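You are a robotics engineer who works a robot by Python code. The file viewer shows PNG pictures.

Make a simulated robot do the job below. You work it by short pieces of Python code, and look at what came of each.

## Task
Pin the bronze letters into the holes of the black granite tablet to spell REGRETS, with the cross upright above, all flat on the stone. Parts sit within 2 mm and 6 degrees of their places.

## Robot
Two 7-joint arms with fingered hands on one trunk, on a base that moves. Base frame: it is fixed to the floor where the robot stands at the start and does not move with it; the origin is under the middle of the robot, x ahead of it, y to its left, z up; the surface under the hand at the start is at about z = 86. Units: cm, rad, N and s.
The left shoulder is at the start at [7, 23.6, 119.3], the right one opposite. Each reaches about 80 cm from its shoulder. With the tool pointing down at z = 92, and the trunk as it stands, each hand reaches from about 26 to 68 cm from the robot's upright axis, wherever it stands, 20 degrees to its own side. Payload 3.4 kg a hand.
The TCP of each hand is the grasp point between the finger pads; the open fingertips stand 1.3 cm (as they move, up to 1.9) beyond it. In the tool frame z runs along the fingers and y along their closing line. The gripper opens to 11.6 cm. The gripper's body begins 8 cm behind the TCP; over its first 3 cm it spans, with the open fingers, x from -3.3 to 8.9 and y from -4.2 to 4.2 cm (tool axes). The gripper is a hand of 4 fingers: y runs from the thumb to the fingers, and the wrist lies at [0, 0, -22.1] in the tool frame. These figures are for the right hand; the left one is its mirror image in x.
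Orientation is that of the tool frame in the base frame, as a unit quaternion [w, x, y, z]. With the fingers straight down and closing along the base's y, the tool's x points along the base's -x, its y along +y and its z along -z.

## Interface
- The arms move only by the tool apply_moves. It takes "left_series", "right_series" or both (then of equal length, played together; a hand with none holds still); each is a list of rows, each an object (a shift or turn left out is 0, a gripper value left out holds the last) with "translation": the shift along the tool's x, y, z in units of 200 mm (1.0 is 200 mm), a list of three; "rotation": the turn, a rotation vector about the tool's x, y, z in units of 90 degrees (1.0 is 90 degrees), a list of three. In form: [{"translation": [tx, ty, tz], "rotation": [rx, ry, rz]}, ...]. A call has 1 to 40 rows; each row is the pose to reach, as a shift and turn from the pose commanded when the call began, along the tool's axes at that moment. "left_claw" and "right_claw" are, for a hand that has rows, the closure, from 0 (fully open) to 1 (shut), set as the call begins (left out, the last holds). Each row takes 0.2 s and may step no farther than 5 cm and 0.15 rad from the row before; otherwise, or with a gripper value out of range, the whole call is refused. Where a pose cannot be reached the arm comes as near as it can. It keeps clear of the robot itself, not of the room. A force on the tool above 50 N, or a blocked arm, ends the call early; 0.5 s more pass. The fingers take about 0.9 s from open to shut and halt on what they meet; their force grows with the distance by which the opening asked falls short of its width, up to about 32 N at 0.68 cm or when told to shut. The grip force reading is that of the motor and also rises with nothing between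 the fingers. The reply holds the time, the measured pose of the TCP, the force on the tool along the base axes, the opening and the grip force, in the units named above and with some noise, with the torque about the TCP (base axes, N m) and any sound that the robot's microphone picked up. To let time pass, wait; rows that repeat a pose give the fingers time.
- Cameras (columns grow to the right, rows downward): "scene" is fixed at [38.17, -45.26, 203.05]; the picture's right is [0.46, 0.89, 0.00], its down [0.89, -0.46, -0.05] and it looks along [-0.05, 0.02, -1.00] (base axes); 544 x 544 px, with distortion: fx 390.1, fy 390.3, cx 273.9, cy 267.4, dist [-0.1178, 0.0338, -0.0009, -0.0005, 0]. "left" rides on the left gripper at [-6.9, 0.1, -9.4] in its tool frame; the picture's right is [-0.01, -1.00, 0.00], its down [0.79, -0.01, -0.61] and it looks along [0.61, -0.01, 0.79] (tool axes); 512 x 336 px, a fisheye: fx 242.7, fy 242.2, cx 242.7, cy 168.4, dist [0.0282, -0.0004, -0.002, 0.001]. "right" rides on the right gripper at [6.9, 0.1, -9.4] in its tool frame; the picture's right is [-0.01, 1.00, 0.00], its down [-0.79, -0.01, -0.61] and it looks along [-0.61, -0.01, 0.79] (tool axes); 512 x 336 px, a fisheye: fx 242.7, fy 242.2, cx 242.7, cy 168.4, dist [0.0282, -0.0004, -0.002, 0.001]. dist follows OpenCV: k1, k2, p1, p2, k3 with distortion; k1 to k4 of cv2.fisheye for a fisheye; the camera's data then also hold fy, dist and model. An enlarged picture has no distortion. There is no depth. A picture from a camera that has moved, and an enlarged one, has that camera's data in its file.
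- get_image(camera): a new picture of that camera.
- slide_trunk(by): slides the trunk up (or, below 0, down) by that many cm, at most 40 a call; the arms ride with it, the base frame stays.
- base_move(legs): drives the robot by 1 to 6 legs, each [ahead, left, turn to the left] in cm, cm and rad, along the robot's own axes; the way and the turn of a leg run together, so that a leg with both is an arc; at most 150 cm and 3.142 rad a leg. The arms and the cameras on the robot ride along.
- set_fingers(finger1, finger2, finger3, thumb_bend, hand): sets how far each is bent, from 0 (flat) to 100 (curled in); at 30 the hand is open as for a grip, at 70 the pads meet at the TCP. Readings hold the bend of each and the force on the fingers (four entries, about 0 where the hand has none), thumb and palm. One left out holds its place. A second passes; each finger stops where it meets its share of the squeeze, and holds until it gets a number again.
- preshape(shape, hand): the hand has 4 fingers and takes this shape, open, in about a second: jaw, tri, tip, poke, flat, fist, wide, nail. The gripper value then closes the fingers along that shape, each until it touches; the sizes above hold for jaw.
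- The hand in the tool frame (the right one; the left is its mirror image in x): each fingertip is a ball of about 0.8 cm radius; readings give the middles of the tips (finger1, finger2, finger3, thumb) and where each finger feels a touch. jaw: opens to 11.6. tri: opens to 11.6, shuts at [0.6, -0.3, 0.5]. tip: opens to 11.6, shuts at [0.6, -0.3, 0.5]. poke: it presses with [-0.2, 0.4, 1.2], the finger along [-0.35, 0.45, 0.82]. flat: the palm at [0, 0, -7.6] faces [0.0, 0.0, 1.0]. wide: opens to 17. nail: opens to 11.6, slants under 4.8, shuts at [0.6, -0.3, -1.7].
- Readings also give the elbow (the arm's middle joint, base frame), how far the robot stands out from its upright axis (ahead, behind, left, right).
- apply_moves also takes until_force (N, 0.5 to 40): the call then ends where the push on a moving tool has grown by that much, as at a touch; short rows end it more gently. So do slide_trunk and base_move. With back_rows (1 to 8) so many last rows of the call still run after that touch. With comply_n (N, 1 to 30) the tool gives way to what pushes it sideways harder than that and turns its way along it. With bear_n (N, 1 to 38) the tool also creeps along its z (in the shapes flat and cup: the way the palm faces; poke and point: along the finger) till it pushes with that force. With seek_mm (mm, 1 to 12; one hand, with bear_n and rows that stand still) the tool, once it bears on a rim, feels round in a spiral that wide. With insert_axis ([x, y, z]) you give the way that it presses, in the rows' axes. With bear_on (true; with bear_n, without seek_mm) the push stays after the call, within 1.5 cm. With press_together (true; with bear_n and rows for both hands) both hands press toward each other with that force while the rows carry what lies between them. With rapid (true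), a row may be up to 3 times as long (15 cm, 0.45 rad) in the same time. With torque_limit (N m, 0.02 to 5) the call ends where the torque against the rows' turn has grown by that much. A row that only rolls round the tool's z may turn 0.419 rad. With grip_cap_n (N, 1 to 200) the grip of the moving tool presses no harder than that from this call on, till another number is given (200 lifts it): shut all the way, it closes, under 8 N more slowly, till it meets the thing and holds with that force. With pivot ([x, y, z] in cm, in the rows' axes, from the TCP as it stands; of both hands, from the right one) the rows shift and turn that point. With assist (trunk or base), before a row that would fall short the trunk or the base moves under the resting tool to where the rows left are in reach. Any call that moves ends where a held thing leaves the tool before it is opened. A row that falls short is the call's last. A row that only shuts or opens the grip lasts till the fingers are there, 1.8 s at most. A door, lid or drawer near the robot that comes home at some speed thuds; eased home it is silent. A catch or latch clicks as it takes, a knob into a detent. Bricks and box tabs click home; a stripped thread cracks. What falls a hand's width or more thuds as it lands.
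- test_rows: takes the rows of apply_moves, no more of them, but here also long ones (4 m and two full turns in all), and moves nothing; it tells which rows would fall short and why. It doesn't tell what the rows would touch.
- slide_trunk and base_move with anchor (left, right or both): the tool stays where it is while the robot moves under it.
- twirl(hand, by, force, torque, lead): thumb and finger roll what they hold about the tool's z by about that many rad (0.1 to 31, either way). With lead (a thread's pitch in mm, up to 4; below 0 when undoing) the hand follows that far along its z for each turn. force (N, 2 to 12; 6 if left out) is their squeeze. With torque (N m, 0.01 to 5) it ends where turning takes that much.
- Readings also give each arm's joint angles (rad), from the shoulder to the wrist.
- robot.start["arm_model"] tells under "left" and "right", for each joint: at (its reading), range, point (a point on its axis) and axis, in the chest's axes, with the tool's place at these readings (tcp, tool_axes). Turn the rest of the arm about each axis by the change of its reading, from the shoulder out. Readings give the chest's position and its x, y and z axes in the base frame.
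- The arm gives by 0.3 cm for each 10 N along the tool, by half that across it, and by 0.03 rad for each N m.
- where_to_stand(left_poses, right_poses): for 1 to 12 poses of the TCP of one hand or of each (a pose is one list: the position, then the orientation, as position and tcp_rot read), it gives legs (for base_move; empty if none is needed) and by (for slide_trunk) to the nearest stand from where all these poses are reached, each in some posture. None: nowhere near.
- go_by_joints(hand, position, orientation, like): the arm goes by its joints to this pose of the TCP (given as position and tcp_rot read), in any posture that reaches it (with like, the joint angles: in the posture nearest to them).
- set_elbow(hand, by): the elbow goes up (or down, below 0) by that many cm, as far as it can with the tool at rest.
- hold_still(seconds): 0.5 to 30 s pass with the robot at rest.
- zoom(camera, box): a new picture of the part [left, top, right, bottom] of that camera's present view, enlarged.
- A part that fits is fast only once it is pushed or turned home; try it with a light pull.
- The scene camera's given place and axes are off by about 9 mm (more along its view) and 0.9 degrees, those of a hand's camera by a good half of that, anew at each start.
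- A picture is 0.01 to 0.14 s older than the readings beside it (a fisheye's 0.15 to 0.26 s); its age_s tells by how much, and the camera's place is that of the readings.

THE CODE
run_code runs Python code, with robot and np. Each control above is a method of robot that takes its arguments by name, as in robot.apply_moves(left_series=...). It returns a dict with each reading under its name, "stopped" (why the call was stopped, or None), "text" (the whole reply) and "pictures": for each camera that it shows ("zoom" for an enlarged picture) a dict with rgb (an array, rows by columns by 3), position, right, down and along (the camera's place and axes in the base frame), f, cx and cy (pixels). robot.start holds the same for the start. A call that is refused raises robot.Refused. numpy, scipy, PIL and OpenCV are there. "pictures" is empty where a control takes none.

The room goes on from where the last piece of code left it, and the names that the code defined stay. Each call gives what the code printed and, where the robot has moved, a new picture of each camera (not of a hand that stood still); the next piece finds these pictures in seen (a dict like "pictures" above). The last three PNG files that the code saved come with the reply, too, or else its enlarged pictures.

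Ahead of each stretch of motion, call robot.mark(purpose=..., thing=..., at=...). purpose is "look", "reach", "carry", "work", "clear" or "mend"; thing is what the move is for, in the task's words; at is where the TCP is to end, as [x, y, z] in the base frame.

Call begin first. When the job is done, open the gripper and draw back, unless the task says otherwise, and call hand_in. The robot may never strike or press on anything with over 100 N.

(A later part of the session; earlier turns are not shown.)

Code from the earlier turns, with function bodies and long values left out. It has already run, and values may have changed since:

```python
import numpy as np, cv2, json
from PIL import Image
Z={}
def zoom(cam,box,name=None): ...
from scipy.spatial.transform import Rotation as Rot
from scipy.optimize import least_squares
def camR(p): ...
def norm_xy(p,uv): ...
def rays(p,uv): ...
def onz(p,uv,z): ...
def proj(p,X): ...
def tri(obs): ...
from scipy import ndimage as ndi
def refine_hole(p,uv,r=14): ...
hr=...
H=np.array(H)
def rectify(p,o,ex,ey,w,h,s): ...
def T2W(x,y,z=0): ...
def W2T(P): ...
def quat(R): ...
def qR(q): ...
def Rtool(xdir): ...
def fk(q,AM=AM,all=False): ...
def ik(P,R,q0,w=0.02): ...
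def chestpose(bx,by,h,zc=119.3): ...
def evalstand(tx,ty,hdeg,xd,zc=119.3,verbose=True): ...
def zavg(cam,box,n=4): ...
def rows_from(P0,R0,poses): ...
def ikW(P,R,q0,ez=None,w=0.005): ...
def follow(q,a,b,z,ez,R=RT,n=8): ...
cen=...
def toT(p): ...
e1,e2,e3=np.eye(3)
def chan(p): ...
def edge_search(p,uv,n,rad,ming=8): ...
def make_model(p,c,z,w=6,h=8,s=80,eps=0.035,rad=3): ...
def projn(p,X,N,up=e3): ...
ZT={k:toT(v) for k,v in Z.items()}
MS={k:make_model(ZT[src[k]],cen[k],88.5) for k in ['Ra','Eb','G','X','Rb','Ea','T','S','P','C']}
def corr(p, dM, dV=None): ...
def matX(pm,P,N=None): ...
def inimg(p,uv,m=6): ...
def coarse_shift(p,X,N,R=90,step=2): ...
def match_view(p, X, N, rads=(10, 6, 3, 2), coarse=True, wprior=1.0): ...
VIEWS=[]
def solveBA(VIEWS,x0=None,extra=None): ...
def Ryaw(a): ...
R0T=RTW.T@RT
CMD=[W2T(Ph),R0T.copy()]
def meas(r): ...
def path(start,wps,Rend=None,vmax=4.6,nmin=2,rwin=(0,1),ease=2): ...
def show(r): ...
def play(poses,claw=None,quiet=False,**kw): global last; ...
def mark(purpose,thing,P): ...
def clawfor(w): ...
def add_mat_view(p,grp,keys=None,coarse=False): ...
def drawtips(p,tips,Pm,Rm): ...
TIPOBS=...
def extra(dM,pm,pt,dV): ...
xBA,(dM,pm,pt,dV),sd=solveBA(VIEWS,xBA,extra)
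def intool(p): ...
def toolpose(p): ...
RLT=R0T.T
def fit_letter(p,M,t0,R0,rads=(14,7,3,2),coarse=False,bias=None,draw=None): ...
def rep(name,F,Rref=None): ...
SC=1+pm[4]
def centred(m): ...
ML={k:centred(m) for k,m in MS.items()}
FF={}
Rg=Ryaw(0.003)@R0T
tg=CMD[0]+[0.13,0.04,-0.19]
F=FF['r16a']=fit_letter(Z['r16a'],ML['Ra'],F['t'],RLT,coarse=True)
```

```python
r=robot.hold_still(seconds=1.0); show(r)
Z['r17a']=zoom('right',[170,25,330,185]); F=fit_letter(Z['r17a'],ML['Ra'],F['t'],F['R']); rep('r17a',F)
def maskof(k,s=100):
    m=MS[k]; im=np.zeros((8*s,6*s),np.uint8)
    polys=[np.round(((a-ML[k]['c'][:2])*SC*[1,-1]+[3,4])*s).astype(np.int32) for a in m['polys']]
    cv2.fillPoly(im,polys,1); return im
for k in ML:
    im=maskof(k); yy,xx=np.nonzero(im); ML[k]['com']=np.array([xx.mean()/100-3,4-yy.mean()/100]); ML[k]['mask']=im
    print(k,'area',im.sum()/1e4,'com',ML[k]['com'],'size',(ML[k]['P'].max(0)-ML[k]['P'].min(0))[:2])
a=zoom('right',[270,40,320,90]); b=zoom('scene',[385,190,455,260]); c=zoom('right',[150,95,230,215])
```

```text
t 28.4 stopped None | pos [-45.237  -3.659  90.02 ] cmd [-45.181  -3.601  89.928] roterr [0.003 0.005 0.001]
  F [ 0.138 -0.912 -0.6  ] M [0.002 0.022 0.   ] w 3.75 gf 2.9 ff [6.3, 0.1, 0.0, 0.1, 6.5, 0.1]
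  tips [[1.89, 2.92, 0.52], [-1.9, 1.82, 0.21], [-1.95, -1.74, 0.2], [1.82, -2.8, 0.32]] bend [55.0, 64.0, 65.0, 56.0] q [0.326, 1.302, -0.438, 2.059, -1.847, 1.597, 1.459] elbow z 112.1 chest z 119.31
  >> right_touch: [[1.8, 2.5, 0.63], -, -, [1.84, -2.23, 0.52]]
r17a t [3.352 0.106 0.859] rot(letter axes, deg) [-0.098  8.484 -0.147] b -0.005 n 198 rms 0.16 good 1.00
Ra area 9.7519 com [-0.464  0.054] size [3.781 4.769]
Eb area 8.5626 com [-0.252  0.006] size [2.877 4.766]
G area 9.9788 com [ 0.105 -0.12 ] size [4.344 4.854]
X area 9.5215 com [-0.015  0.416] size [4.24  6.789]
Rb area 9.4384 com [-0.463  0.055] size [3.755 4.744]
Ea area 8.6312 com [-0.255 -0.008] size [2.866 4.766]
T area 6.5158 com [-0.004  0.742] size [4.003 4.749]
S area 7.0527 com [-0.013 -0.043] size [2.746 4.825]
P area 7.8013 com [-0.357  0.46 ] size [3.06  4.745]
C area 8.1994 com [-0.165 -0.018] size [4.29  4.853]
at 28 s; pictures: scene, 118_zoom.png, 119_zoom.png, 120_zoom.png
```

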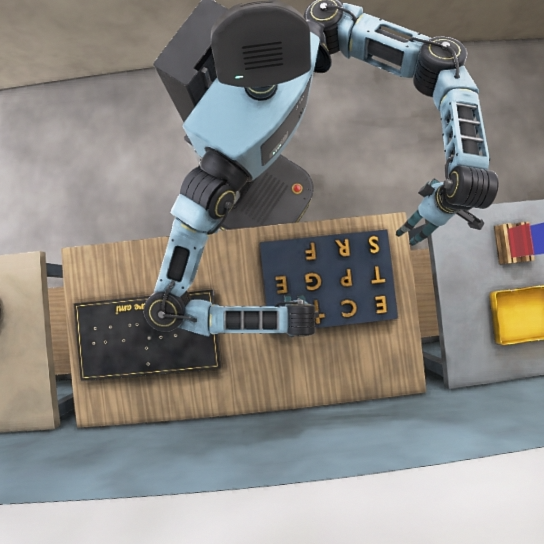

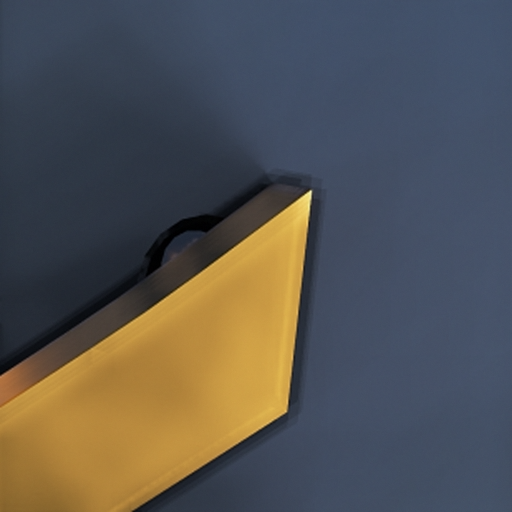

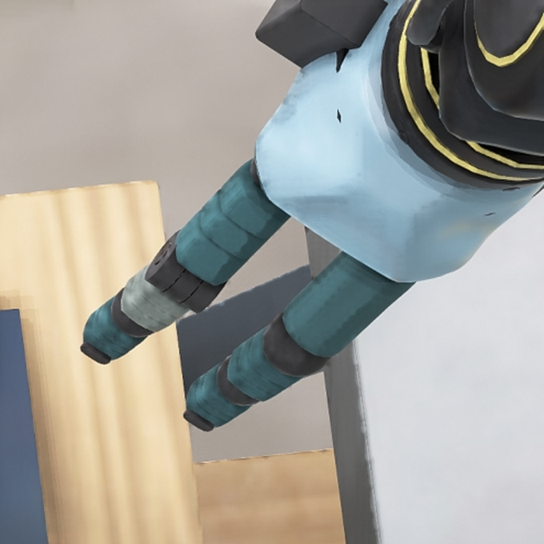

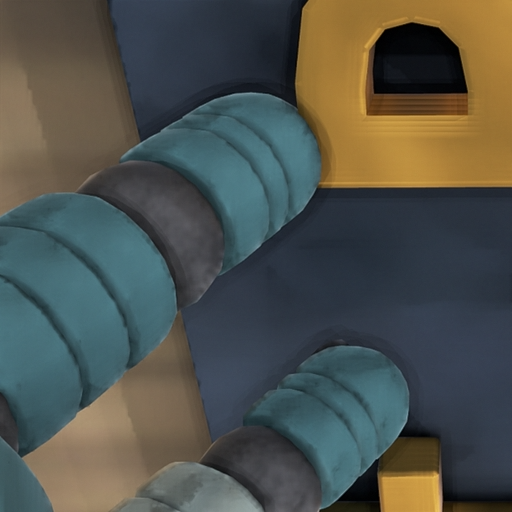

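```python
for k in ML:
    m=ML[k]['mask']; big=np.zeros((1400,1400),np.uint8); big[300:1100,400:1000]=m
    ML[k]['D']=ndi.gaussian_filter(ndi.distance_transform_edt(1-big)/100.,1.5)
def dist(k,P): return ndi.map_coordinates(ML[k]['D'],[700-P[...,1]*100,700+P[...,0]*100],order=1,mode='nearest')
SS=np.arange(4.5,-1.5,-0.02)
def contacts(k,psi,c,re=0.68):
    # psi: direction of tool x in the letter frame; tool y = -(90deg ccw of x); c: TCP in the letter frame
    ux=np.array([np.cos(psi),np.sin(psi)]); uy=np.array([np.sin(psi),-np.cos(psi)]); out=[]
    for sx,sy in ((1,1),(-1,1),(-1,-1),(1,-1)):
        P=c+1.9*sx*ux+SS[:,None]*sy*uy; d=dist(k,P); i=np.argmax(d<re)
        if d[i]>=re: out.append(None); continue
        p=P[i]; gq=np.array([dist(k,(p+[.03,0])[None])[0]-dist(k,(p-[.03,0])[None])[0],dist(k,(p+[0,.03])[None])[0]-dist(k,(p-[0,.03])[None])[0]]); gq/=np.linalg.norm(gq)+1e-9
        out.append((SS[i],np.degrees(np.arctan2(gq@ux,sy*gq@uy)),p))
    return out
def score(k,psi,c):
    o=contacts(k,psi,c)
    if any(v is None for v in o): return None
    s=np.array([v[0] for v in o]); a=np.array([v[1] for v in o])
    return s,a
RES={}
for k in ['Ra','Eb','G','T','S','X']:
    L=[]
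    for psi in np.radians(np.arange(0,180,3)):
        ux=np.array([np.cos(psi),np.sin(psi)]); uy=np.array([np.sin(psi),-np.cos(psi)])
        for ox in np.arange(-2.2,2.21,0.05):
            sc=score(k,psi,ox*ux)
            if sc is None: continue
            s,a=sc; oy=(s[0]+s[1]-s[2]-s[3])/4; s=s-np.array([1,1,-1,-1])*oy
            L.append((np.abs(a).max(),np.ptp(s),np.degrees(psi),ox,oy,*s,*a))
    RES[k]=L=np.array(L); cost=L[:,0]/30+L[:,1]/0.6
    print(k); seen_=[]
    for i in np.argsort(cost):
        if any(abs(L[i,2]-p_)<10 for p_ in seen_): continue
        seen_.append(L[i,2]); print('  ',np.round(L[i],2))
        if len(seen_)>5: break
```

```text
Ra
   [ 25.82   0.46  99.    -0.4   -0.33   2.05   2.43   2.47   2.01   6.75  24.68 -25.82   9.  ]
   [ 17.95   1.1   75.    -0.85  -0.78   2.17   1.07   1.1    2.14   0.95 -17.95 -15.   -15.  ]
   [ 18.99   1.16  87.    -0.5   -0.2    1.73   2.89   2.2    2.42  18.99 -12.43  -3.    -3.  ]
   [ 30.     1.   120.    -0.35   0.01   2.09   1.09   1.12   2.06  21.49   3.69  -6.27  30.  ]
   [ 49.03   0.82  48.    -0.05  -0.57   1.13   1.87   1.09   1.91  46.32  41.98 -42.    49.03]
   [ 62.33   0.58   0.    -0.55   0.23   2.79   2.43   2.9    2.32  -4.26 -60.79 -62.33  60.76]
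Eb
   [ 0.26  0.06 90.    0.2  -0.02  2.02  2.08  2.04  2.06  0.    0.26 -0.   -0.  ]
   [ 12.13   0.74 102.    -0.25  -0.06   2.46   1.72   2.46   1.72 -12.    -7.48 -12.13  12.  ]
   [ 12.05   0.88  78.     0.1   -0.03   1.67   2.55   1.71   2.51  12.    12.05 -12.    -0.48]
   [ 55.85   0.08   0.    -0.     0.01   2.81   2.79   2.84   2.76  44.4  -48.02 -46.19  55.85]
   [ 83.23   0.36 177.     0.05   0.02   2.78   2.64   2.89   2.53  38.47 -69.86 -26.59  83.23]
   [ 28.87   1.5  114.    -0.    -0.05   2.83   1.33   2.77   1.39  25.88   9.45 -28.87  24.  ]
G
   [ 37.6    0.06   3.     0.55   0.06   2.6    2.58   2.62   2.56  37.07 -23.13 -37.6   29.63]
   [ 39.1    0.08 177.    -0.45   0.02   2.54   2.62   2.62   2.54  38.29 -39.1  -23.21  37.25]
   [ 45.1    0.14  90.     0.05   0.31   2.39   2.51   2.52   2.38   0.21   0.   -45.1   45.  ]
   [ 33.     0.5  102.    -0.     0.29   2.69   2.19   2.45   2.43  31.69 -12.   -33.    31.57]
   [ 45.95   0.3   45.    -0.05   0.05   2.09   2.39   2.12   2.36  45.05 -45.95 -34.15  30.97]
   [ 45.1    0.34 135.     0.05   0.01   2.39   2.05   2.34   2.1   45.1  -33.64 -29.35  43.63]
T
   [ 0.01  0.    0.   -0.   -1.96  1.06  1.06  1.06  1.06  0.   -0.   -0.01  0.  ]
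   [  3.     0.2  177.     0.1    1.96   0.96   1.16   0.96   1.16   3.     2.77  -3.    -2.67]
   [ 15.89   0.8   12.     0.3   -1.92   1.46   0.66   1.42   0.7   -4.59 -12.   -15.89  12.  ]
   [ 66.     0.    66.     1.05   0.38   1.2    1.2    1.2    1.2   24.    24.   -24.    66.  ]
   [ 66.     0.02 114.     1.05  -0.38   1.21   1.21   1.2    1.22  66.   -24.    18.98  17.99]
   [ 0.05  1.56 90.   -0.1   0.    2.64  1.08  1.08  2.64 -0.05  0.   -0.   -0.02]
S
   [ 15.78   0.16  90.     0.05  -0.02   1.89   1.91   1.98   1.82   0.   -14.03  -0.    15.78]
   [ 33.     0.5   78.    -0.1   -0.05   1.6    2.08   1.59   2.09  12.   -33.   -12.05  23.77]
   [ 28.03   0.7  102.    -0.    -0.01   2.25   1.63   2.29   1.59  14.26 -27.93 -25.77  28.03]
   [ 24.     0.94  66.    -0.1   -0.03   1.29   2.23   1.29   2.23  24.   -22.24 -24.    22.13]
   [ 37.29   0.98 114.    -0.     0.     2.36   1.4    2.37   1.39  37.29 -27.13 -34.33  29.54]
   [ 74.22   0.66   0.    -0.05   0.1    1.9    2.1    1.67   2.33  68.37 -66.48 -74.22  73.72]
X
   [ 1.31  0.02  0.   -0.15 -1.28  1.14  1.12  1.12  1.14  0.21 -0.21 -1.31  0.21]
   [ 2.12  0.04 90.    0.75 -0.02  1.14  1.14  1.12  1.16 -2.12  0.   -0.    1.43]
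   [  3.1    0.2  177.     0.2    1.26   1.04   1.24   1.05   1.23   3.1   -2.03  -3.    -0.72]
   [ 12.     0.78  78.     1.35  -0.28   0.78   1.56   0.78   1.56   5.89  12.   -12.     8.34]
   [ 12.     0.8  102.     1.35   0.26   1.56   0.78   1.57   0.77  11.85 -12.    12.    12.  ]
   [ 44.86   0.38  60.     1.1   -0.55   1.93   2.31   2.13   2.11  44.38  30.   -44.86  33.1 ]
at 28 s; pictures: none, as the robot has not moved
```

```python
def drawgrip(k,psi,ox,oy=None):
    psi=np.radians(psi); ux=np.array([np.cos(psi),np.sin(psi)])
    o=contacts(k,psi,ox*ux); im=np.full((800,800,3),40,np.uint8); im[:,100:700][ML[k]['mask']>0]=(220,170,60)
    for v in o:
        if v is not None: cv2.circle(im,(int(400+v[2][0]*100),int(400-v[2][1]*100)),68,(80,200,220),3)
    cv2.circle(im,(int(400+ML[k]['com'][0]*100),int(400-ML[k]['com'][1]*100)),8,(255,0,0),-1)
    cv2.putText(im,'%s %.0f %.2f'%(k,np.degrees(psi),ox),(10,50),0,1.5,(255,255,255),3)
    return cv2.resize(im,(330,330),interpolation=cv2.INTER_AREA)
gs=[('Ra',99,-0.4),('Ra',75,-0.85),('Ra',108,-0.3),('Ra',120,-0.35),('G',3,0.55),('G',0,0.5),('S',90,0.05),('Eb',90,0.15)]
ims=[drawgrip(*g_) for g_ in gs]
Image.fromarray(np.vstack([np.hstack(ims[:4]),np.hstack(ims[4:])])).save('grips.png')
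for psi in (90,96,102,108,114):
    for ox in (-0.55,-0.45,-0.35,-0.25,-0.15):
        sc=score('Ra',np.radians(psi),ox*np.array([np.cos(np.radians(psi)),np.sin(np.radians(psi))]))
        if sc: 
            s,a=sc; oy=(s[0]+s[1]-s[2]-s[3])/4; print(psi,ox,round(oy,2),np.round(s-np.array([1,1,-1,-1])*oy,2),np.round(a))
```

```text
90 -0.55 -0.22 [1.81 2.81 2.3  2.32] [ 16.  -8. -10.  -0.]
90 -0.45 -0.23 [1.78 2.82 2.29 2.31] [16.  1. -2. -0.]
90 -0.35 -0.24 [1.76 2.82 2.28 2.3 ] [15.  9. -0. -0.]
90 -0.25 -0.26 [1.74 2.8  2.26 2.28] [16. 18. -0. -0.]
90 -0.15 -0.27 [1.74 2.78 2.25 2.27] [16. 27. -0. -0.]
96 -0.55 -0.27 [1.96 2.6  2.41 2.15] [  9.   8. -29.   6.]
96 -0.45 -0.29 [1.95 2.59 2.43 2.11] [ 10.  17. -20.   6.]
96 -0.35 -0.31 [1.96 2.58 2.45 2.09] [ 10.  24. -11.   6.]
96 -0.25 -0.33 [1.95 2.53 2.43 2.05] [10. 28. -2.  6.]
96 -0.15 -0.34 [1.95 2.51 2.42 2.04] [10. 28.  5.  6.]
102 -0.55 -0.3 [2.11 2.31 2.4  2.02] [  4.  20. -50.  12.]
102 -0.45 -0.33 [2.12 2.3  2.47 1.95] [  4.  22. -41.  12.]
102 -0.35 -0.36 [2.14 2.28 2.52 1.9 ] [  4.  22. -32.  12.]
102 -0.25 -0.37 [2.16 2.26 2.55 1.87] [ 10.  22. -23.  12.]
102 -0.15 -0.4 [2.14 2.24 2.56 1.82] [ 17.  22. -13.  12.]
108 -0.55 -0.23 [2.18 1.92 2.09 2.01] [ -2.  16. -72.  18.]
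108 -0.45 -0.3 [2.25 1.97 2.32 1.9 ] [  4.  16. -72.  18.]
108 -0.35 -0.36 [2.29 1.99 2.48 1.8 ] [ 11.  16. -54.  18.]
108 -0.25 -0.39 [2.3  2.   2.55 1.75] [ 19.  14. -44.  18.]
108 -0.15 -0.42 [2.29 1.99 2.6  1.68] [ 27.  16. -36.  18.]
114 -0.55 0.11 [1.97 1.27 0.95 2.29] [  5.  10. -10.  24.]
114 -0.45 -0.22 [2.29 1.59 1.96 1.92] [ 14.   8. -66.  24.]
114 -0.35 -0.28 [2.31 1.65 2.14 1.82] [ 21.  10. -70.  24.]
114 -0.25 -0.34 [2.33 1.69 2.32 1.7 ] [ 27.  10. -66.  24.]
114 -0.15 -0.41 [2.33 1.73 2.47 1.59] [ 28.  10. -65.  24.]
at 28 s; pictures: grips.png
```

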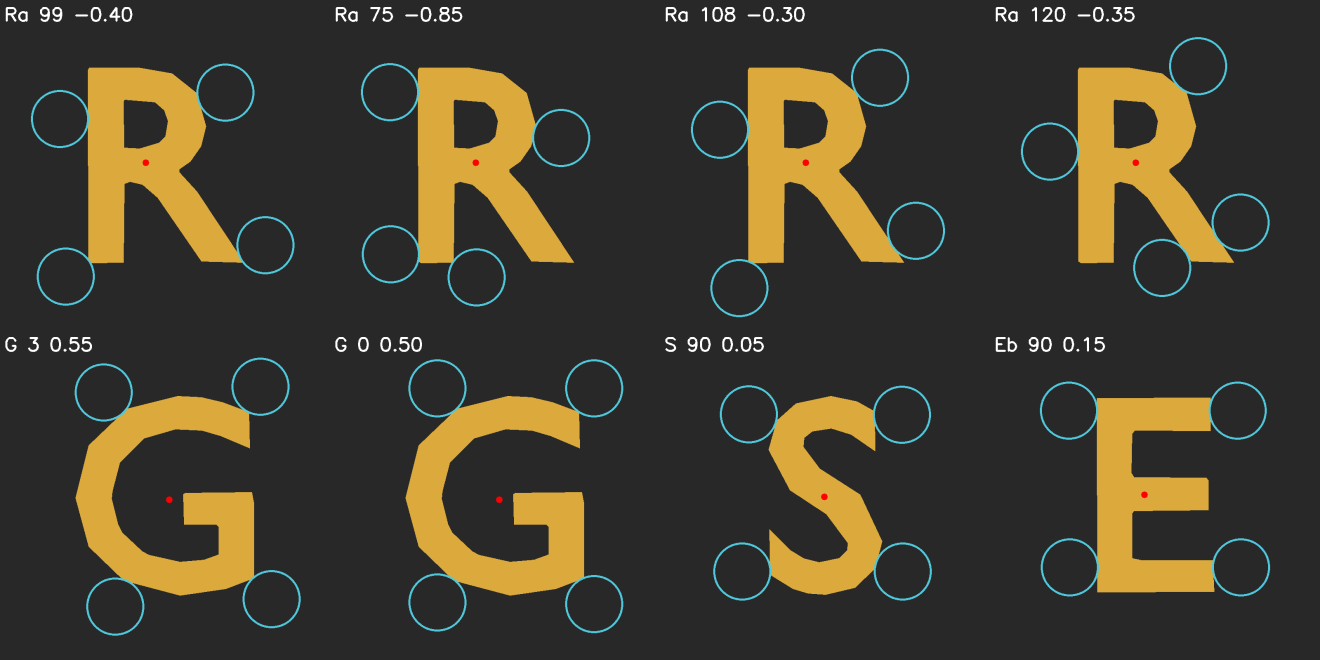

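```python
GR={'Ra':(99,-0.22),'Rb':(99,-0.22),'Eb':(90,0.12),'Ea':(90,0.12),'G':(2,0.45),'T':(0,0.0),'S':(90,0.05),'X':(0,0.0)}
def gripinfo(k):
    psi=np.radians(GR[k][0]); ux=np.array([np.cos(psi),np.sin(psi)]); uy=np.array([np.sin(psi),-np.cos(psi)])
    s,a=score(k,psi,GR[k][1]*ux); oy=(s[0]+s[1]-s[2]-s[3])/4
    return psi,GR[k][1]*ux+oy*uy,s-np.array([1,1,-1,-1])*oy,a
for k in GR: print(k,gripinfo(k))
def letter_world(k):
    return matX(pm,(ML[k]['c']+[*cen[k],0]-[-56,-11,0])[None])[0]
def grasp_pose(k,c,yaw,ztop=0.54):
    psi,gc,s,a=gripinfo(k); R=Ryaw(yaw+psi)@R0T
    return c+Ryaw(yaw)@np.r_[gc,0]-R@np.array([0.02,0.09,ztop]),R
mark('mend','bronze letter R',tg+[0,0,0.15])
r=play([(tg+[0,0,d],Rg) for d in (0.35,0.15)],quiet=True)
r=play([(tg+[0,0,d],Rg) for d in (0.15,0.15,0.6,1.6,2.4)],claw=clawfor(6.2),quiet=True)
r=robot.preshape(shape='jaw',hand='right')
Pg,Rg2=grasp_pose('Ra',letter_world('Ra'),pm[3]); print(Pg)
hov=Pg+[0,0,1.6]
mark('mend','bronze letter R',hov)
r=play(path(CMD,[hov],Rg2,ease=1),claw=clawfor(4.7))
```

```text
Ra (np.float64(1.7278759594743862), array([-0.321, -0.274]), array([2.06, 2.38, 2.5 , 1.94]), array([ 7.903, 24.688, -9.442,  9.   ]))
Rb (np.float64(1.7278759594743862), array([-0.321, -0.274]), array([2.04, 2.38, 2.5 , 1.92]), array([11.316, 24.688, -9.175,  9.   ]))
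Eb (np.float64(1.5707963267948966), array([-0.015,  0.12 ]), array([2.015, 2.095, 2.045, 2.065]), array([ 0.   ,  6.198, -0.   , -0.   ]))
Ea (np.float64(1.5707963267948966), array([-0.02,  0.12]), array([2.04, 2.08, 2.06, 2.06]), array([ 0.   ,  0.001, -0.   , -0.   ]))
G (np.float64(0.03490658503988659), array([ 0.452, -0.039]), array([2.645, 2.525, 2.555, 2.615]), array([ 24.906, -34.702, -42.756,  25.751]))
T (np.float64(0.0), array([0.  , 1.96]), array([1.06, 1.06, 1.06, 1.06]), array([ 0.   , -0.   , -0.005,  0.   ]))
S (np.float64(1.5707963267948966), array([-0.025,  0.05 ]), array([1.885, 1.905, 1.975, 1.815]), array([  0.   , -14.033,  -0.   ,  15.785]))
X (np.float64(0.0), array([0.   , 1.285]), array([1.145, 1.125, 1.135, 1.135]), array([10.633,  0.   , -6.198,  2.501]))
[-42.526  -3.865  89.29 ]
t 36.0 stopped None | pos [-42.684  -3.883  90.75 ] cmd [-42.526  -3.865  90.89 ] roterr [-0.001  0.002  0.006]
  F [-0.216  0.56  -0.2  ] M [-0.013  0.006 -0.01 ] w 4.69 gf 0.1 ff [0.0, 0.0, 0.0, 0.0, 0.0, 0.0]
  tips [[1.93, 3.15, 0.47], [-1.88, 3.19, 0.43], [-1.91, -3.06, 0.49], [1.78, -3.18, 0.45]] bend [54.0, 54.0, 54.0, 53.0] q [0.286, 1.513, -0.466, 2.126, -1.714, 1.447, -0.265] elbow z 117.14 chest z 119.31
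  >> right joints allow a turn about the tool's z of: [3.316, -2.618]
at 36 s; pictures: scene, right
```

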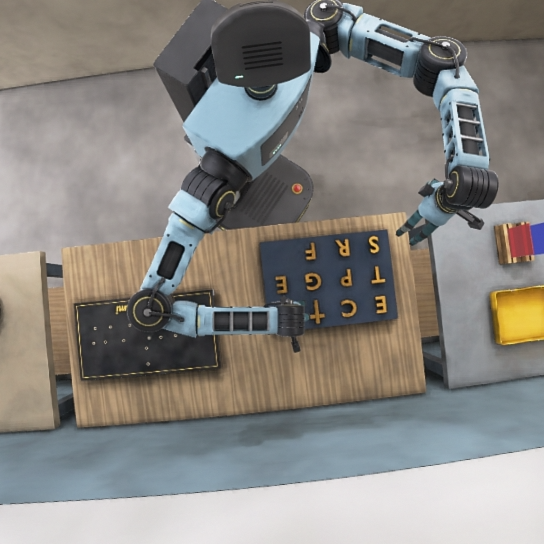

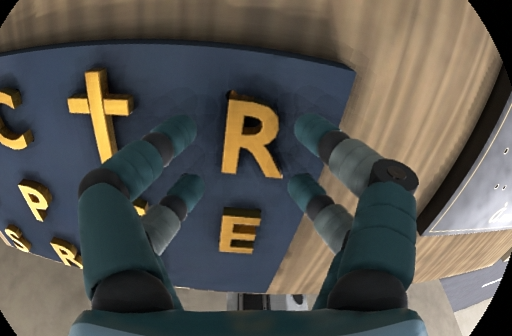

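```python
Z['r18a']=zoom('right',[180,70,320,210]); Z['r18b']=zoom('right',[50,50,310,310])
add_mat_view(toT(Z['r18b']),5,keys=['Eb','X','G','P','Rb'],coarse=True)
xBA,(dM,pm,pt,dV),sd=solveBA(VIEWS,xBA,extra)
print('dM',dM,sd[0]);print('pm',pm,sd[1]);print(dV)
SC=1+pm[4]
for k in ML:
    n_=centred(MS[k]); ML[k]['P']=n_['P']
def measure_letter(p,k,cw,yaw=0,**kw):
    Pt,Rt=toolpose(p); F=fit_letter(p,ML[k],Rt.T@(cw-Pt),Rt.T@Ryaw(yaw),coarse=True,**kw); F['Pt'],F['Rt']=Pt,Rt
    rep(k,F,Rt.T); print('    world',Pt+Rt@F['t'],'tool',Pt)
    return F
F=measure_letter(Z['r18a'],'Ra',letter_world('Ra'),draw=True)
for n_ in ('r5a','r15a'): rep(n_,fit_letter(Z[n_],ML['Ra'],FF[n_]['t'],RLT))
Image.fromarray(F['im']).save('a.png')
def test_to(poses):
    t=robot.test_rows(right_series=rows_from(CMD[0],CMD[1],poses)); print(t['text'].split('\n')[0])
test_to([(np.array([-42.5,-3.9,89.3]),Rg2),(np.array([-42.5,-3.9,93]),Rg2),(np.array([-15.6,-2.5,93]),Rg2),(np.array([-15.6,-2.5,89.3]),Rg2),(np.array([-15.6,-2.5,93]),Rg2),(np.array([-42,-12.3,93]),Ryaw(np.pi/2)@R0T),(np.array([-10,-2.5,90]),Ryaw(np.pi/2)@R0T)])
```

```text
view 412 0.19 [ 0.184 -0.157  0.152  0.003  0.003 -0.026 -0.008]
dM [-0.258 -0.248 -0.38   0.     0.004  0.   ] [0.045 0.043 0.084 0.001 0.003 0.003]
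pm [-56.06  -12.356  88.745  -0.001  -0.016] [0.065 0.068 0.095 0.004 0.002]
[[ 0.054 -0.035  0.033  0.    -0.002  0.001]
 [-0.114 -0.03   0.013  0.001  0.001  0.002]
 [-0.003 -0.062 -0.041 -0.001 -0.003  0.003]
 [ 0.017  0.094  0.026  0.001 -0.002  0.003]
 [ 0.079  0.059 -0.053  0.    -0.002  0.001]
 [-0.032 -0.025  0.022 -0.005 -0.002 -0.011]]
Ra t [0.224 0.692 2.034] rot(letter axes, deg) [ 0.044 -0.147  1.275] b -0.005 n 217 rms 0.19 good 1.00
    world [-41.945  -3.51   88.686] tool [-42.589  -3.843  90.721]
r5a t [3.418 0.001 0.513] rot(letter axes, deg) [-0.271  0.318  0.062] b -0.005 n 217 rms 0.20 good 1.00
r15a t [3.378 0.045 0.565] rot(letter axes, deg) [-0.408  0.087 -0.287] b -0.005 n 200 rms 0.20 good 1.00
every row is in reach
at 36 s; pictures: scene, a.png
```

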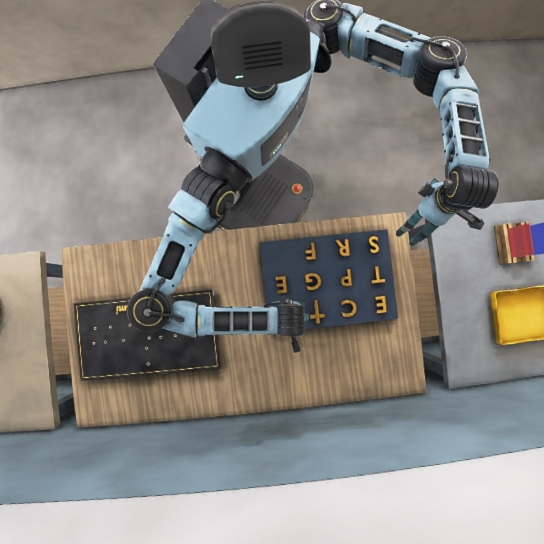

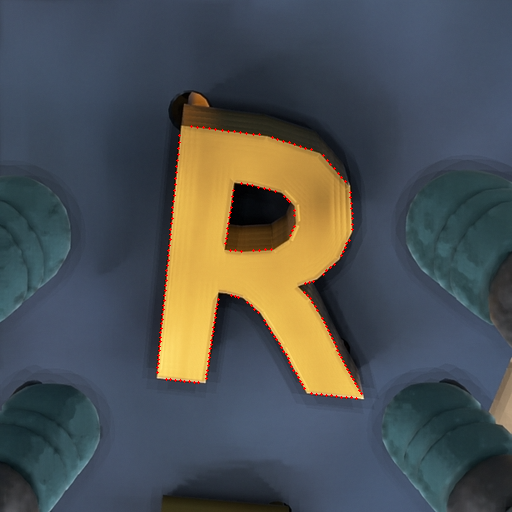

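```python
VIEWS.pop()
r=robot.hold_still(seconds=0.5); show(r)
Z['r18a']=zoom('right',[180,70,320,210]); Z['r18b']=zoom('right',[50,50,310,310])
add_mat_view(toT(Z['r18b']),5,keys=['Eb','X','G','P','Rb'],coarse=True)
xBA,(dM,pm,pt,dV),sd=solveBA(VIEWS,xBA,extra)
print('dM',dM,sd[0]);print('pm',pm,sd[1]);print(dV)
F=measure_letter(Z['r18a'],'Ra',letter_world('Ra'),draw=True)
pz=zoom('right',[212,75,252,115]); Image.fromarray(pz['rgb']).save('a.png')
```

```text
t 36.5 stopped None | pos [-42.669  -3.866  90.75 ] cmd [-42.526  -3.865  90.89 ] roterr [-0.001  0.002  0.003]
  F [0.078 0.352 0.5  ] M [-0.015 -0.017 -0.01 ] w 4.69 gf 0.0 ff [0.0, 0.1, 0.1, 0.0, 0.1, 0.0]
  tips [[1.93, 3.15, 0.47], [-1.88, 3.19, 0.43], [-1.91, -3.06, 0.49], [1.78, -3.18, 0.45]] bend [54.0, 54.0, 54.0, 53.0] q [0.286, 1.513, -0.464, 2.126, -1.714, 1.447, -0.264] elbow z 117.14 chest z 119.31
view 421 0.17 [ 0.014 -0.2    0.133  0.004  0.003  0.004 -0.008]
dM [-0.272 -0.225 -0.336  0.002  0.005 -0.002] [0.045 0.043 0.083 0.001 0.003 0.003]
pm [-56.111 -12.317  88.675  -0.001  -0.015] [0.065 0.068 0.095 0.004 0.002]
[[ 0.035 -0.034  0.043  0.001 -0.    -0.001]
 [-0.128 -0.021  0.026  0.001  0.002 -0.   ]
 [ 0.002 -0.049 -0.05  -0.001 -0.002  0.   ]
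 [ 0.029  0.11   0.001  0.    -0.001  0.   ]
 [ 0.091  0.077 -0.084 -0.    -0.001 -0.001]
 [-0.028 -0.083  0.063 -0.     0.002  0.002]]
Ra t [0.2   0.653 2.046] rot(letter axes, deg) [ 0.184 -0.09  -0.155] b -0.005 n 217 rms 0.19 good 1.00
    world [-41.958  -3.53   88.674] tool [-42.569  -3.833  90.72 ]
at 37 s; pictures: scene, a.png
```

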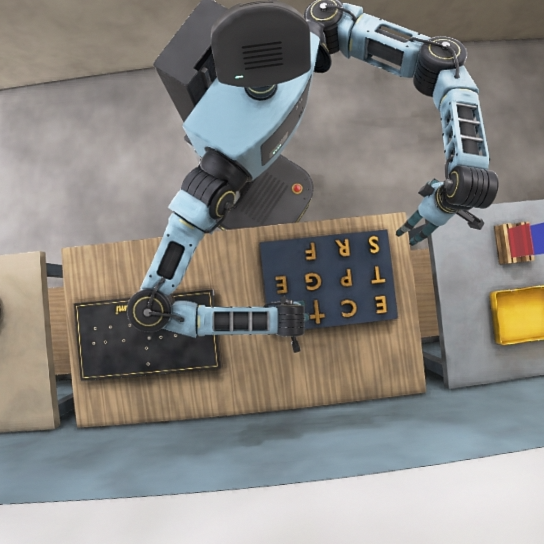

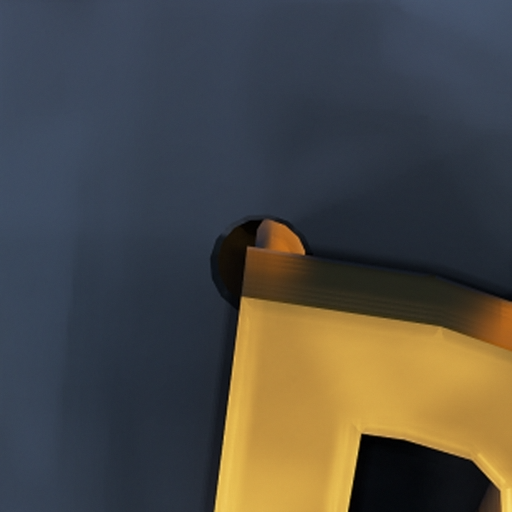

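```python
SC=1+pm[4]
for k in ML: ML[k]['P']=centred(MS[k])['P']
Fa=fit_letter(Z['r5a'],ML['Ra'],FF['r5a']['t'],RLT); Fb=fit_letter(Z['r17a'],ML['Ra'],FF['r16a']['t'],FF['r16a']['R']); rep('touch',Fa); rep('hanging',Fb)
ZTOUCH=Fa['t'][2]; YC=Fb['t'][1]-0.01
def grasp_target(k,F,dz=0.02):
    psi,gc,s,a=gripinfo(k)
    Rc=CMD[1]; Rl=Rc@F['R']; yaw=np.arctan2(Rl[1,0]-Rl[0,1],Rl[0,0]+Rl[1,1])
    Rlev=Rot.from_rotvec(-Rot.from_matrix(Rl@Ryaw(yaw).T).as_rotvec()).as_matrix()   # uses the letter's own plane as level
    G=CMD[0]+Rc@(F['t']+F['R']@np.r_[gc,0])
    R=Ryaw(yaw+psi)@R0T
    return G-R@np.array([0.0,YC,ZTOUCH+dz]),R
def grip_err(k,F):
    psi,gc,s,a=gripinfo(k); g_=F['t']+F['R']@np.r_[gc,0]
    e=g_-[0,YC,ZTOUCH]; rv=np.degrees(Rot.from_matrix(F['R']@(R0T.T@Ryaw(-psi)).T).as_rotvec())
    print('   grip error (tool frame)',e,'rot',rv); return e,rv
BOX=[175,65,325,215]
F=measure_letter(Z['r18a'],'Ra',letter_world('Ra')); grip_err('Ra',F)
tg,Rg=grasp_target('Ra',F); print(tg)
mark('mend','bronze letter R',tg)
r=play([(np.r_[tg[:2],tg[2]+d],Rg) for d in (1.0,0.45,0.12,0,0)])
Z['r19a']=zoom('right',BOX); F=FF['r19a']=measure_letter(Z['r19a'],'Ra',letter_world('Ra')); e,rv=grip_err('Ra',F)
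if np.abs(e[:2]).max()<0.12 and abs(e[2])<0.07:
    r=play([(tg,Rg)]*5,claw=clawfor(2.0),grip_cap_n=8)
    Z['r20a']=zoom('right',BOX); F=FF['r20a']=measure_letter(Z['r20a'],'Ra',letter_world('Ra')); grip_err('Ra',F)
```

```text
touch t [ 3.388 -0.01   0.551] rot(letter axes, deg) [-0.239  0.215  0.189] b -0.005 n 217 rms 0.20 good 1.00
hanging t [3.325 0.08  0.899] rot(letter axes, deg) [-0.083  8.473 -0.095] b -0.005 n 198 rms 0.16 good 1.00
Ra t [0.193 0.654 2.058] rot(letter axes, deg) [ 0.184 -0.09  -0.155] b -0.005 n 217 rms 0.19 good 1.00
    world [-41.956  -3.537  88.662] tool [-42.569  -3.833  90.72 ]
   grip error (tool frame) [-0.026  0.223  1.508] rot [-0.199  0.065  0.169]
[-42.301  -3.857  89.403]
t 37.8 stopped None | pos [-42.412  -3.895  89.37 ] cmd [-42.301  -3.857  89.403] roterr [0.    0.    0.004]
  F [-0.036  0.093  2.3  ] M [ 0.035 -0.008  0.   ] w 4.69 gf 0.1 ff [1.1, 0.1, 0.8, 0.0, 0.1, 0.0]
  tips [[1.93, 3.15, 0.47], [-1.88, 3.19, 0.43], [-1.91, -3.06, 0.49], [1.78, -3.18, 0.45]] bend [54.0, 54.0, 54.0, 53.0] q [0.26, 1.511, -0.487, 2.117, -1.742, 1.407, -0.265] elbow z 117.0 chest z 119.32
  >> right_touch: [[1.82, 3.4, 1.46], -, [-1.83, -3.34, 1.32], -]
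  >> right joints allow a turn about the tool's z of: [3.316, -2.618]
Ra t [0.217 0.409 0.605] rot(letter axes, deg) [ 0.108 -0.083 -0.13 ] b -0.005 n 217 rms 0.16 good 1.00
    world [-41.938  -3.688  88.836] tool [-42.307  -3.968  89.441]
   grip error (tool frame) [-0.002 -0.021  0.055] rot [-0.174 -0.001  0.101]
t 39.4 stopped None | pos [-42.43   -3.902  89.36 ] cmd [-42.301  -3.857  89.403] roterr [-0.001  0.002  0.002]
  F [-0.978  0.587  1.7  ] M [-0.075  0.057  0.01 ] w 2.99 gf 7.8 ff [4.3, 6.1, 9.7, 0.0, 2.6, 0.0]
  tips [[1.87, 2.01, 0.44], [-1.91, 2.25, 0.44], [-1.92, -2.51, 0.48], [1.84, -2.0, 0.34]] bend [62.0, 60.0, 59.0, 60.0] q [0.26, 1.513, -0.487, 2.117, -1.738, 1.403, -0.267] elbow z 116.97 chest z 119.31
  >> right_touch: [[1.79, 1.46, 0.39], [-2.08, 1.69, 0.33], [-1.76, -2.17, 0.75], [1.68, -1.34, 0.39]]
  >> right joints allow a turn about the tool's z of: [3.316, -2.618]
Ra t [0.242 0.311 0.554] rot(letter axes, deg) [ 0.331 -0.605 -0.081] b -0.005 n 183 rms 0.20 good 1.00
    world [-42.224  -3.617  88.717] tool [-42.491  -3.904  89.273]
   grip error (tool frame) [ 0.023 -0.12   0.01 ] rot [-0.887  0.315  0.086]
at 39 s; pictures: scene, right, 137_zoom.png, 139_zoom.png
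```

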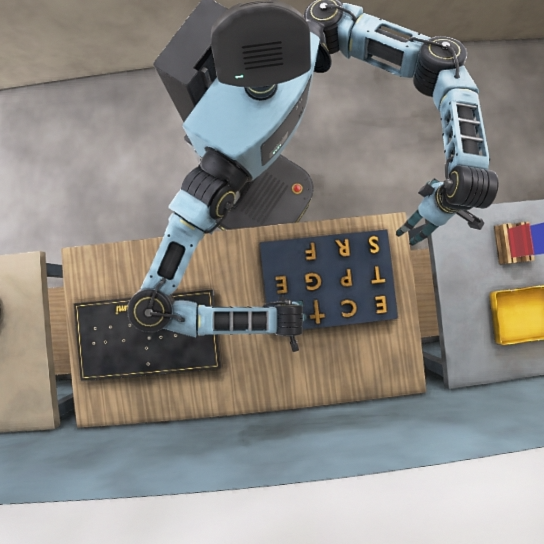

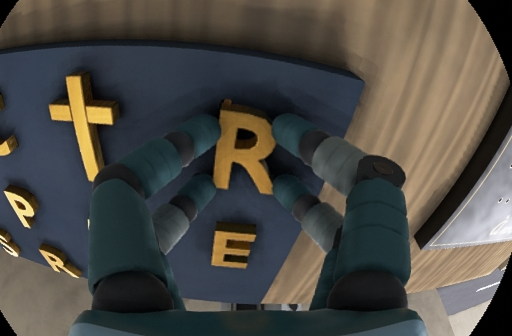

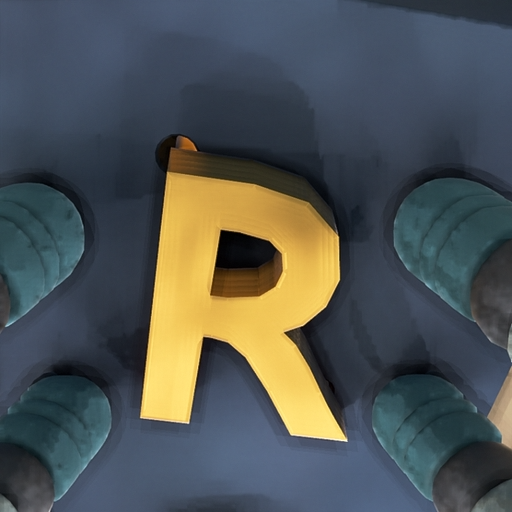

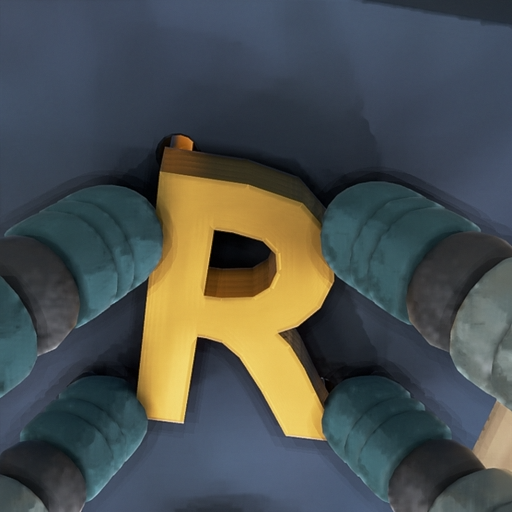

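```python
mark('carry','bronze letter R',tg+[0,0,3.0])
r=play([(tg+[0,0,d],Rg) for d in (0.2,0.45,0.7,0.7)])
Z['r21a']=zoom('right',BOX); F=FF['r21a']=fit_letter(Z['r21a'],ML['Ra'],F['t'],F['R'],coarse=True); e,rv=grip_err('Ra',F)
if np.abs(rv[:2]).max()<3 and abs(e[2])<0.25:
    r=play([(tg+[0,0,d],Rg) for d in (1.1,1.7,2.5,3.0,3.0)])
    Z['r22a']=zoom('right',[165,35,335,215]); F=FF['r22a']=fit_letter(Z['r22a'],ML['Ra'],F['t'],F['R'],coarse=True); e,rv=grip_err('Ra',F)
```

```text
t 40.7 stopped None | pos [-42.39   -3.812  90.   ] cmd [-42.301  -3.857  90.103] roterr [0.    0.    0.002]
  F [ 0.62  -1.047 -0.3  ] M [-0.019 -0.007 -0.02 ] w 2.98 gf 8.4 ff [4.2, 6.1, 7.5, 0.1, 2.7, 0.0]
  tips [[1.87, 2.01, 0.44], [-1.91, 2.25, 0.44], [-1.92, -2.51, 0.48], [1.84, -2.0, 0.34]] bend [62.0, 60.0, 59.0, 60.0] q [0.269, 1.524, -0.478, 2.121, -1.723, 1.415, -0.269] elbow z 117.51 chest z 119.31
  >> right_touch: [[1.74, 1.4, 0.31], [-2.12, 1.74, 0.37], [-1.79, -1.92, 0.49], [1.67, -1.26, 0.37]]
  >> right joints allow a turn about the tool's z of: [3.316, -2.618]
   grip error (tool frame) [ 0.009 -0.121  0.015] rot [-0.944  0.241 -0.043]
t 42.0 stopped None | pos [-42.494  -3.766  92.29 ] cmd [-42.301  -3.857  92.403] roterr [0.    0.    0.002]
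  F [-0.316 -0.015 -0.9  ] M [ 0.013 -0.006 -0.03 ] w 3.0 gf 8.1 ff [4.1, 6.0, 7.4, 0.0, 2.6, 0.0]
  tips [[1.87, 2.01, 0.44], [-1.91, 2.25, 0.44], [-1.92, -2.51, 0.48], [1.84, -2.0, 0.34]] bend [62.0, 60.0, 59.0, 60.0] q [0.3, 1.555, -0.445, 2.138, -1.665, 1.454, -0.271] elbow z 118.41 chest z 119.31
  >> right_touch: [[1.8, 1.41, 0.41], [-2.06, 1.71, 0.41], [-1.84, -1.99, 0.52], [1.66, -1.34, 0.34]]
  >> right joints allow a turn about the tool's z of: [3.142, -2.618]
   grip error (tool frame) [ 0.013 -0.12   0.009] rot [-0.943  0.277 -0.037]
at 42 s; pictures: scene, right, 142_zoom.png, 144_zoom.png
```

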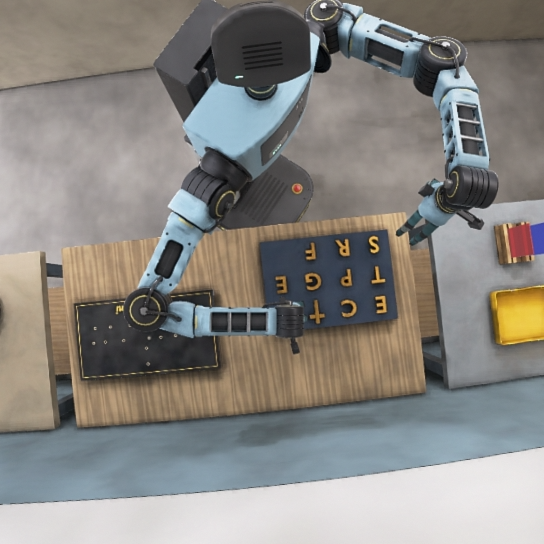

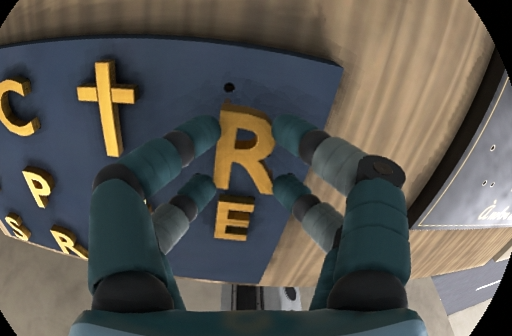

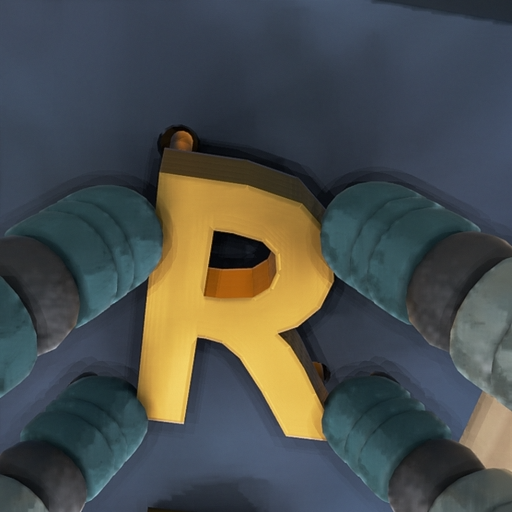

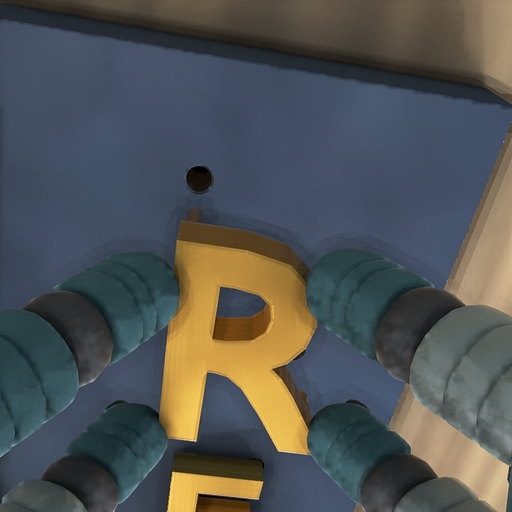

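```python
def up(p,s=2): return cv2.resize(p['rgb'],None,fx=s,fy=s,interpolation=cv2.INTER_CUBIC)
def gam(im,g=0.6): return (255*(im/255.)**g).astype(np.uint8)
pa_=zoom('right',[210,70,255,125]); pb_=zoom('right',[245,140,290,190])
Z['pinA']=pa_;Z['pinB']=pb_
def crop(p,c,r,s=4):
    c=np.round(c).astype(int); M_=np.float32([[s,0,-s*(c[0]-r)+(s-1)/2],[0,s,-s*(c[1]-r)+(s-1)/2]])
    return cv2.warpAffine(p['rgb'],M_,(2*r*s,2*r*s),flags=cv2.INTER_CUBIC),(lambda uv:(np.array(uv)-(c-r))*s+(s-1)/2)
print(F['t'],F['R'])
def drawpin(p,F,pin,L=0.8,th=0.92,rad=0.15,r=70):
    q=intool(p); c=proj(q,F['t']+F['R']@np.r_[pin,-th-L/2])[0]; im,tf=crop(p,c,r); im=gam(im)
    a=np.linspace(0,2*np.pi,25)
    for z in (-th,-th-L):
        C=np.c_[pin[0]+rad*np.cos(a),pin[1]+rad*np.sin(a),np.full(25,z)]
        cv2.polylines(im,[np.round(tf(proj(q,C@F['R'].T+F['t']))).astype(np.int32)],True,(0,255,0),1)
    return im
Image.fromarray(np.hstack([drawpin(pa_,F,[-1.63,2.13]),drawpin(pb_,F,[1.51,-2.13])])).save('a.png')
```

```text
[0.233 0.31  0.554] [[-0.156  0.988 -0.005]
 [ 0.988  0.156 -0.016]
 [-0.016 -0.007 -1.   ]]
at 42 s; pictures: a.png
```

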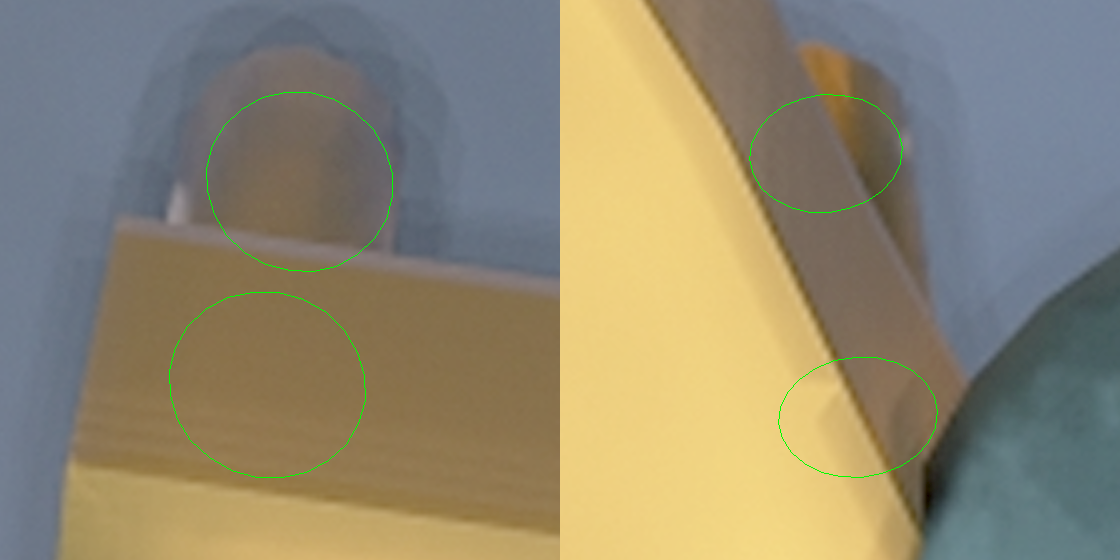

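```python
H0=W2T(H); 
def ring_fit(p,X,rout=0.40):
    # subpixel centre of a white-ringed hole: rectify about X, find ring by radial maxima
    s=100; c=np.array(X,float)
    for it in range(3):
        im=rectify(p,c,e1,e2,1.6,1.6,s).astype(float).min(2); a=np.linspace(0,2*np.pi,48,endpoint=False); rs=np.arange(15,62,1.)
        pr=ndi.map_coordinates(im,[79.5-np.outer(np.sin(a),rs),79.5+np.outer(np.cos(a),rs)],order=1)
        w=np.maximum(pr-(0.5*pr.max(1)+0.5*np.median(pr[:,-8:],1))[:,None],0)+1e-9; rr=(w*rs).sum(1)/w.sum(1)/s
        A=np.c_[np.ones(48),np.cos(a),np.sin(a)]
        sol=least_squares(lambda v:A@v-rr,[0.35,0,0],loss='cauchy',f_scale=0.01).x; c[:2]+=sol[1:]
    return c,sol[0],np.median(np.abs(A@sol-rr))
HT=[]
for h in H0:
    v=[]
    for n_ in ('s_tabA','s_tabB'):
        p=ZT[n_]
        if inimg(p,proj(p,h),20)[0]: v.append(ring_fit(p,h))
    HT.append(np.mean([a[0] for a in v],0)); print(HT[-1],[(round(a[1],3),round(a[2],4)) for a in v])
HT=np.array(HT); HT[:,2]=0
p=ZT['tabRc']; E=np.array([refine_hole(Z['tabRc'],b,8)[0] for b in hr])
VIEWS.append(dict(p=p,grp=0,obj='tab',P=HT,E=E))
def extra(dM,pm,pt,dV):
    return np.concatenate([(proj(corr(p,dM),X)[0]-uv)/6. for p,X,uv in TIPOBS]+[[(pt[4]-pm[4])/0.005]])
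_,(dM_,pm_,pt,dV_),sd=solveBA(VIEWS,xBA,extra); print(dM_,pm_,pt,sd[2])
```

```text
[-16.864   0.698  88.   ] [(np.float64(0.319), np.float64(0.0033))]
[-13.679  -3.629  88.   ] [(np.float64(0.323), np.float64(0.0023))]
[-11.44  -3.63  88.  ] [(np.float64(0.323), np.float64(0.0016))]
[-9.074  0.706 88.   ] [(np.float64(0.325), np.float64(0.0023))]
[-4.642  0.778 88.   ] [(np.float64(0.32), np.float64(0.0035)), (np.float64(0.323), np.float64(0.0033))]
[-4.091 -3.645 88.   ] [(np.float64(0.321), np.float64(0.0023)), (np.float64(0.32), np.float64(0.0031))]
[-1.026  0.725 88.   ] [(np.float64(0.322), np.float64(0.0043)), (np.float64(0.32), np.float64(0.0052))]
[ 2.158 -3.61  88.   ] [(np.float64(0.325), np.float64(0.0029)), (np.float64(0.324), np.float64(0.0026))]
[ 4.403 -3.609 88.   ] [(np.float64(0.325), np.float64(0.0021)), (np.float64(0.324), np.float64(0.0024))]
[ 6.773  0.743 88.   ] [(np.float64(0.326), np.float64(0.0029))]
[10.442 -3.597 88.   ] [(np.float64(0.324), np.float64(0.0022))]
[12.457  0.749 88.   ] [(np.float64(0.321), np.float64(0.0025))]
[15.246 -3.621 88.   ] [(np.float64(0.322), np.float64(0.0027))]
[16.091  0.783 88.   ] [(np.float64(0.325), np.float64(0.0036))]
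[-0.014  3.654 88.   ] [(np.float64(0.32), np.float64(0.0027)), (np.float64(0.32), np.float64(0.0052))]
[-0.008  8.344 88.   ] [(np.float64(0.32), np.float64(0.005)), (np.float64(0.317), np.float64(0.0055))]
[-0.273 -0.226 -0.342  0.002  0.005 -0.002] [-56.113 -12.325  88.668  -0.001  -0.014] [-0.755 -1.442 87.677 -0.001 -0.011] [0.21  0.212 0.262 0.005 0.005]
at 42 s; pictures: none, as the robot has not moved
```

```python
TH=0.92; PL=1.05
PINS={'R':np.array([[-1.63,2.135],[1.51,-2.135]])}
SLOT={'R1':(0,1),'E1':(2,3),'G':(4,5),'R2':(6,7),'E2':(8,9),'T':(10,11),'S':(12,13),'X':(14,15)}
def slot_pose(slot,pins):
    # letter frame (top face) in the tablet model frame when flush; tablet scale applied
    h=HT[list(SLOT[slot])][:,:2]*(1+pt[4]); dh=h[1]-h[0]; dp=pins[1]-pins[0]
    yaw=np.arctan2(dp[0]*dh[1]-dp[1]*dh[0],dp@dh)
    return np.r_[h.mean(0)-Ryaw(yaw)[:2,:2]@pins.mean(0),TH],Ryaw(yaw)
def place_pose(F,slot,pins,Tw,h):
    # Tw=(t,R) tablet in the frame of the commands; returns the tool pose with the letter h above flush
    tl,Rl=slot_pose(slot,pins); Lw=Tw[0]+Tw[1]@(tl+[0,0,h]); LR=Tw[1]@Rl
    R=LR@F['R'].T
    return Lw-R@F['t'],R
Tw=(pt[:3].copy(),Ryaw(pt[3]))
hov,Rh=place_pose(F,'R1',PINS['R'],Tw,2.5); print(hov)
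mid=(CMD[0]+hov)/2+[0,0,1.0]
poses=path(CMD,[mid,hov],Rh,vmax=4.0); poses+=poses[-1:]
test_to(poses)
mark('carry','bronze letter R',hov)
r=play(poses)
```

```text
[-16.056  -3.148  91.657]
every row is in reach
t 43.8 stopped stopped in row 8 (right hand): the held thing left the tool; the commanded pose is now the measured one | pos [-24.963  -3.406  92.39 ] cmd [-16.056  -3.148  91.657] roterr [-0.001 -0.001  0.005]
  F [-0.954 -0.583  0.7  ] M [ 0.01  -0.082 -0.03 ] w 1.69 gf 8.3 ff [0.0, 0.1, 0.0, 0.0, 0.0, 0.1]
  tips [[1.94, 0.94, 0.2], [-1.86, 1.11, 0.23], [-1.87, -1.07, 0.22], [1.79, -1.44, 0.3]] bend [69.0, 69.0, 69.0, 64.0] q [0.51, 2.307, -1.129, 2.25, -1.255, 0.84, -0.873] elbow z 134.33 chest z 119.31
  >> right joints allow a turn about the tool's z of: [4.189, -2.094]
  >> stopped in row 8 (right hand): the held thing left the tool; the commanded pose is now the measured one
at 44 s; pictures: scene, right
```

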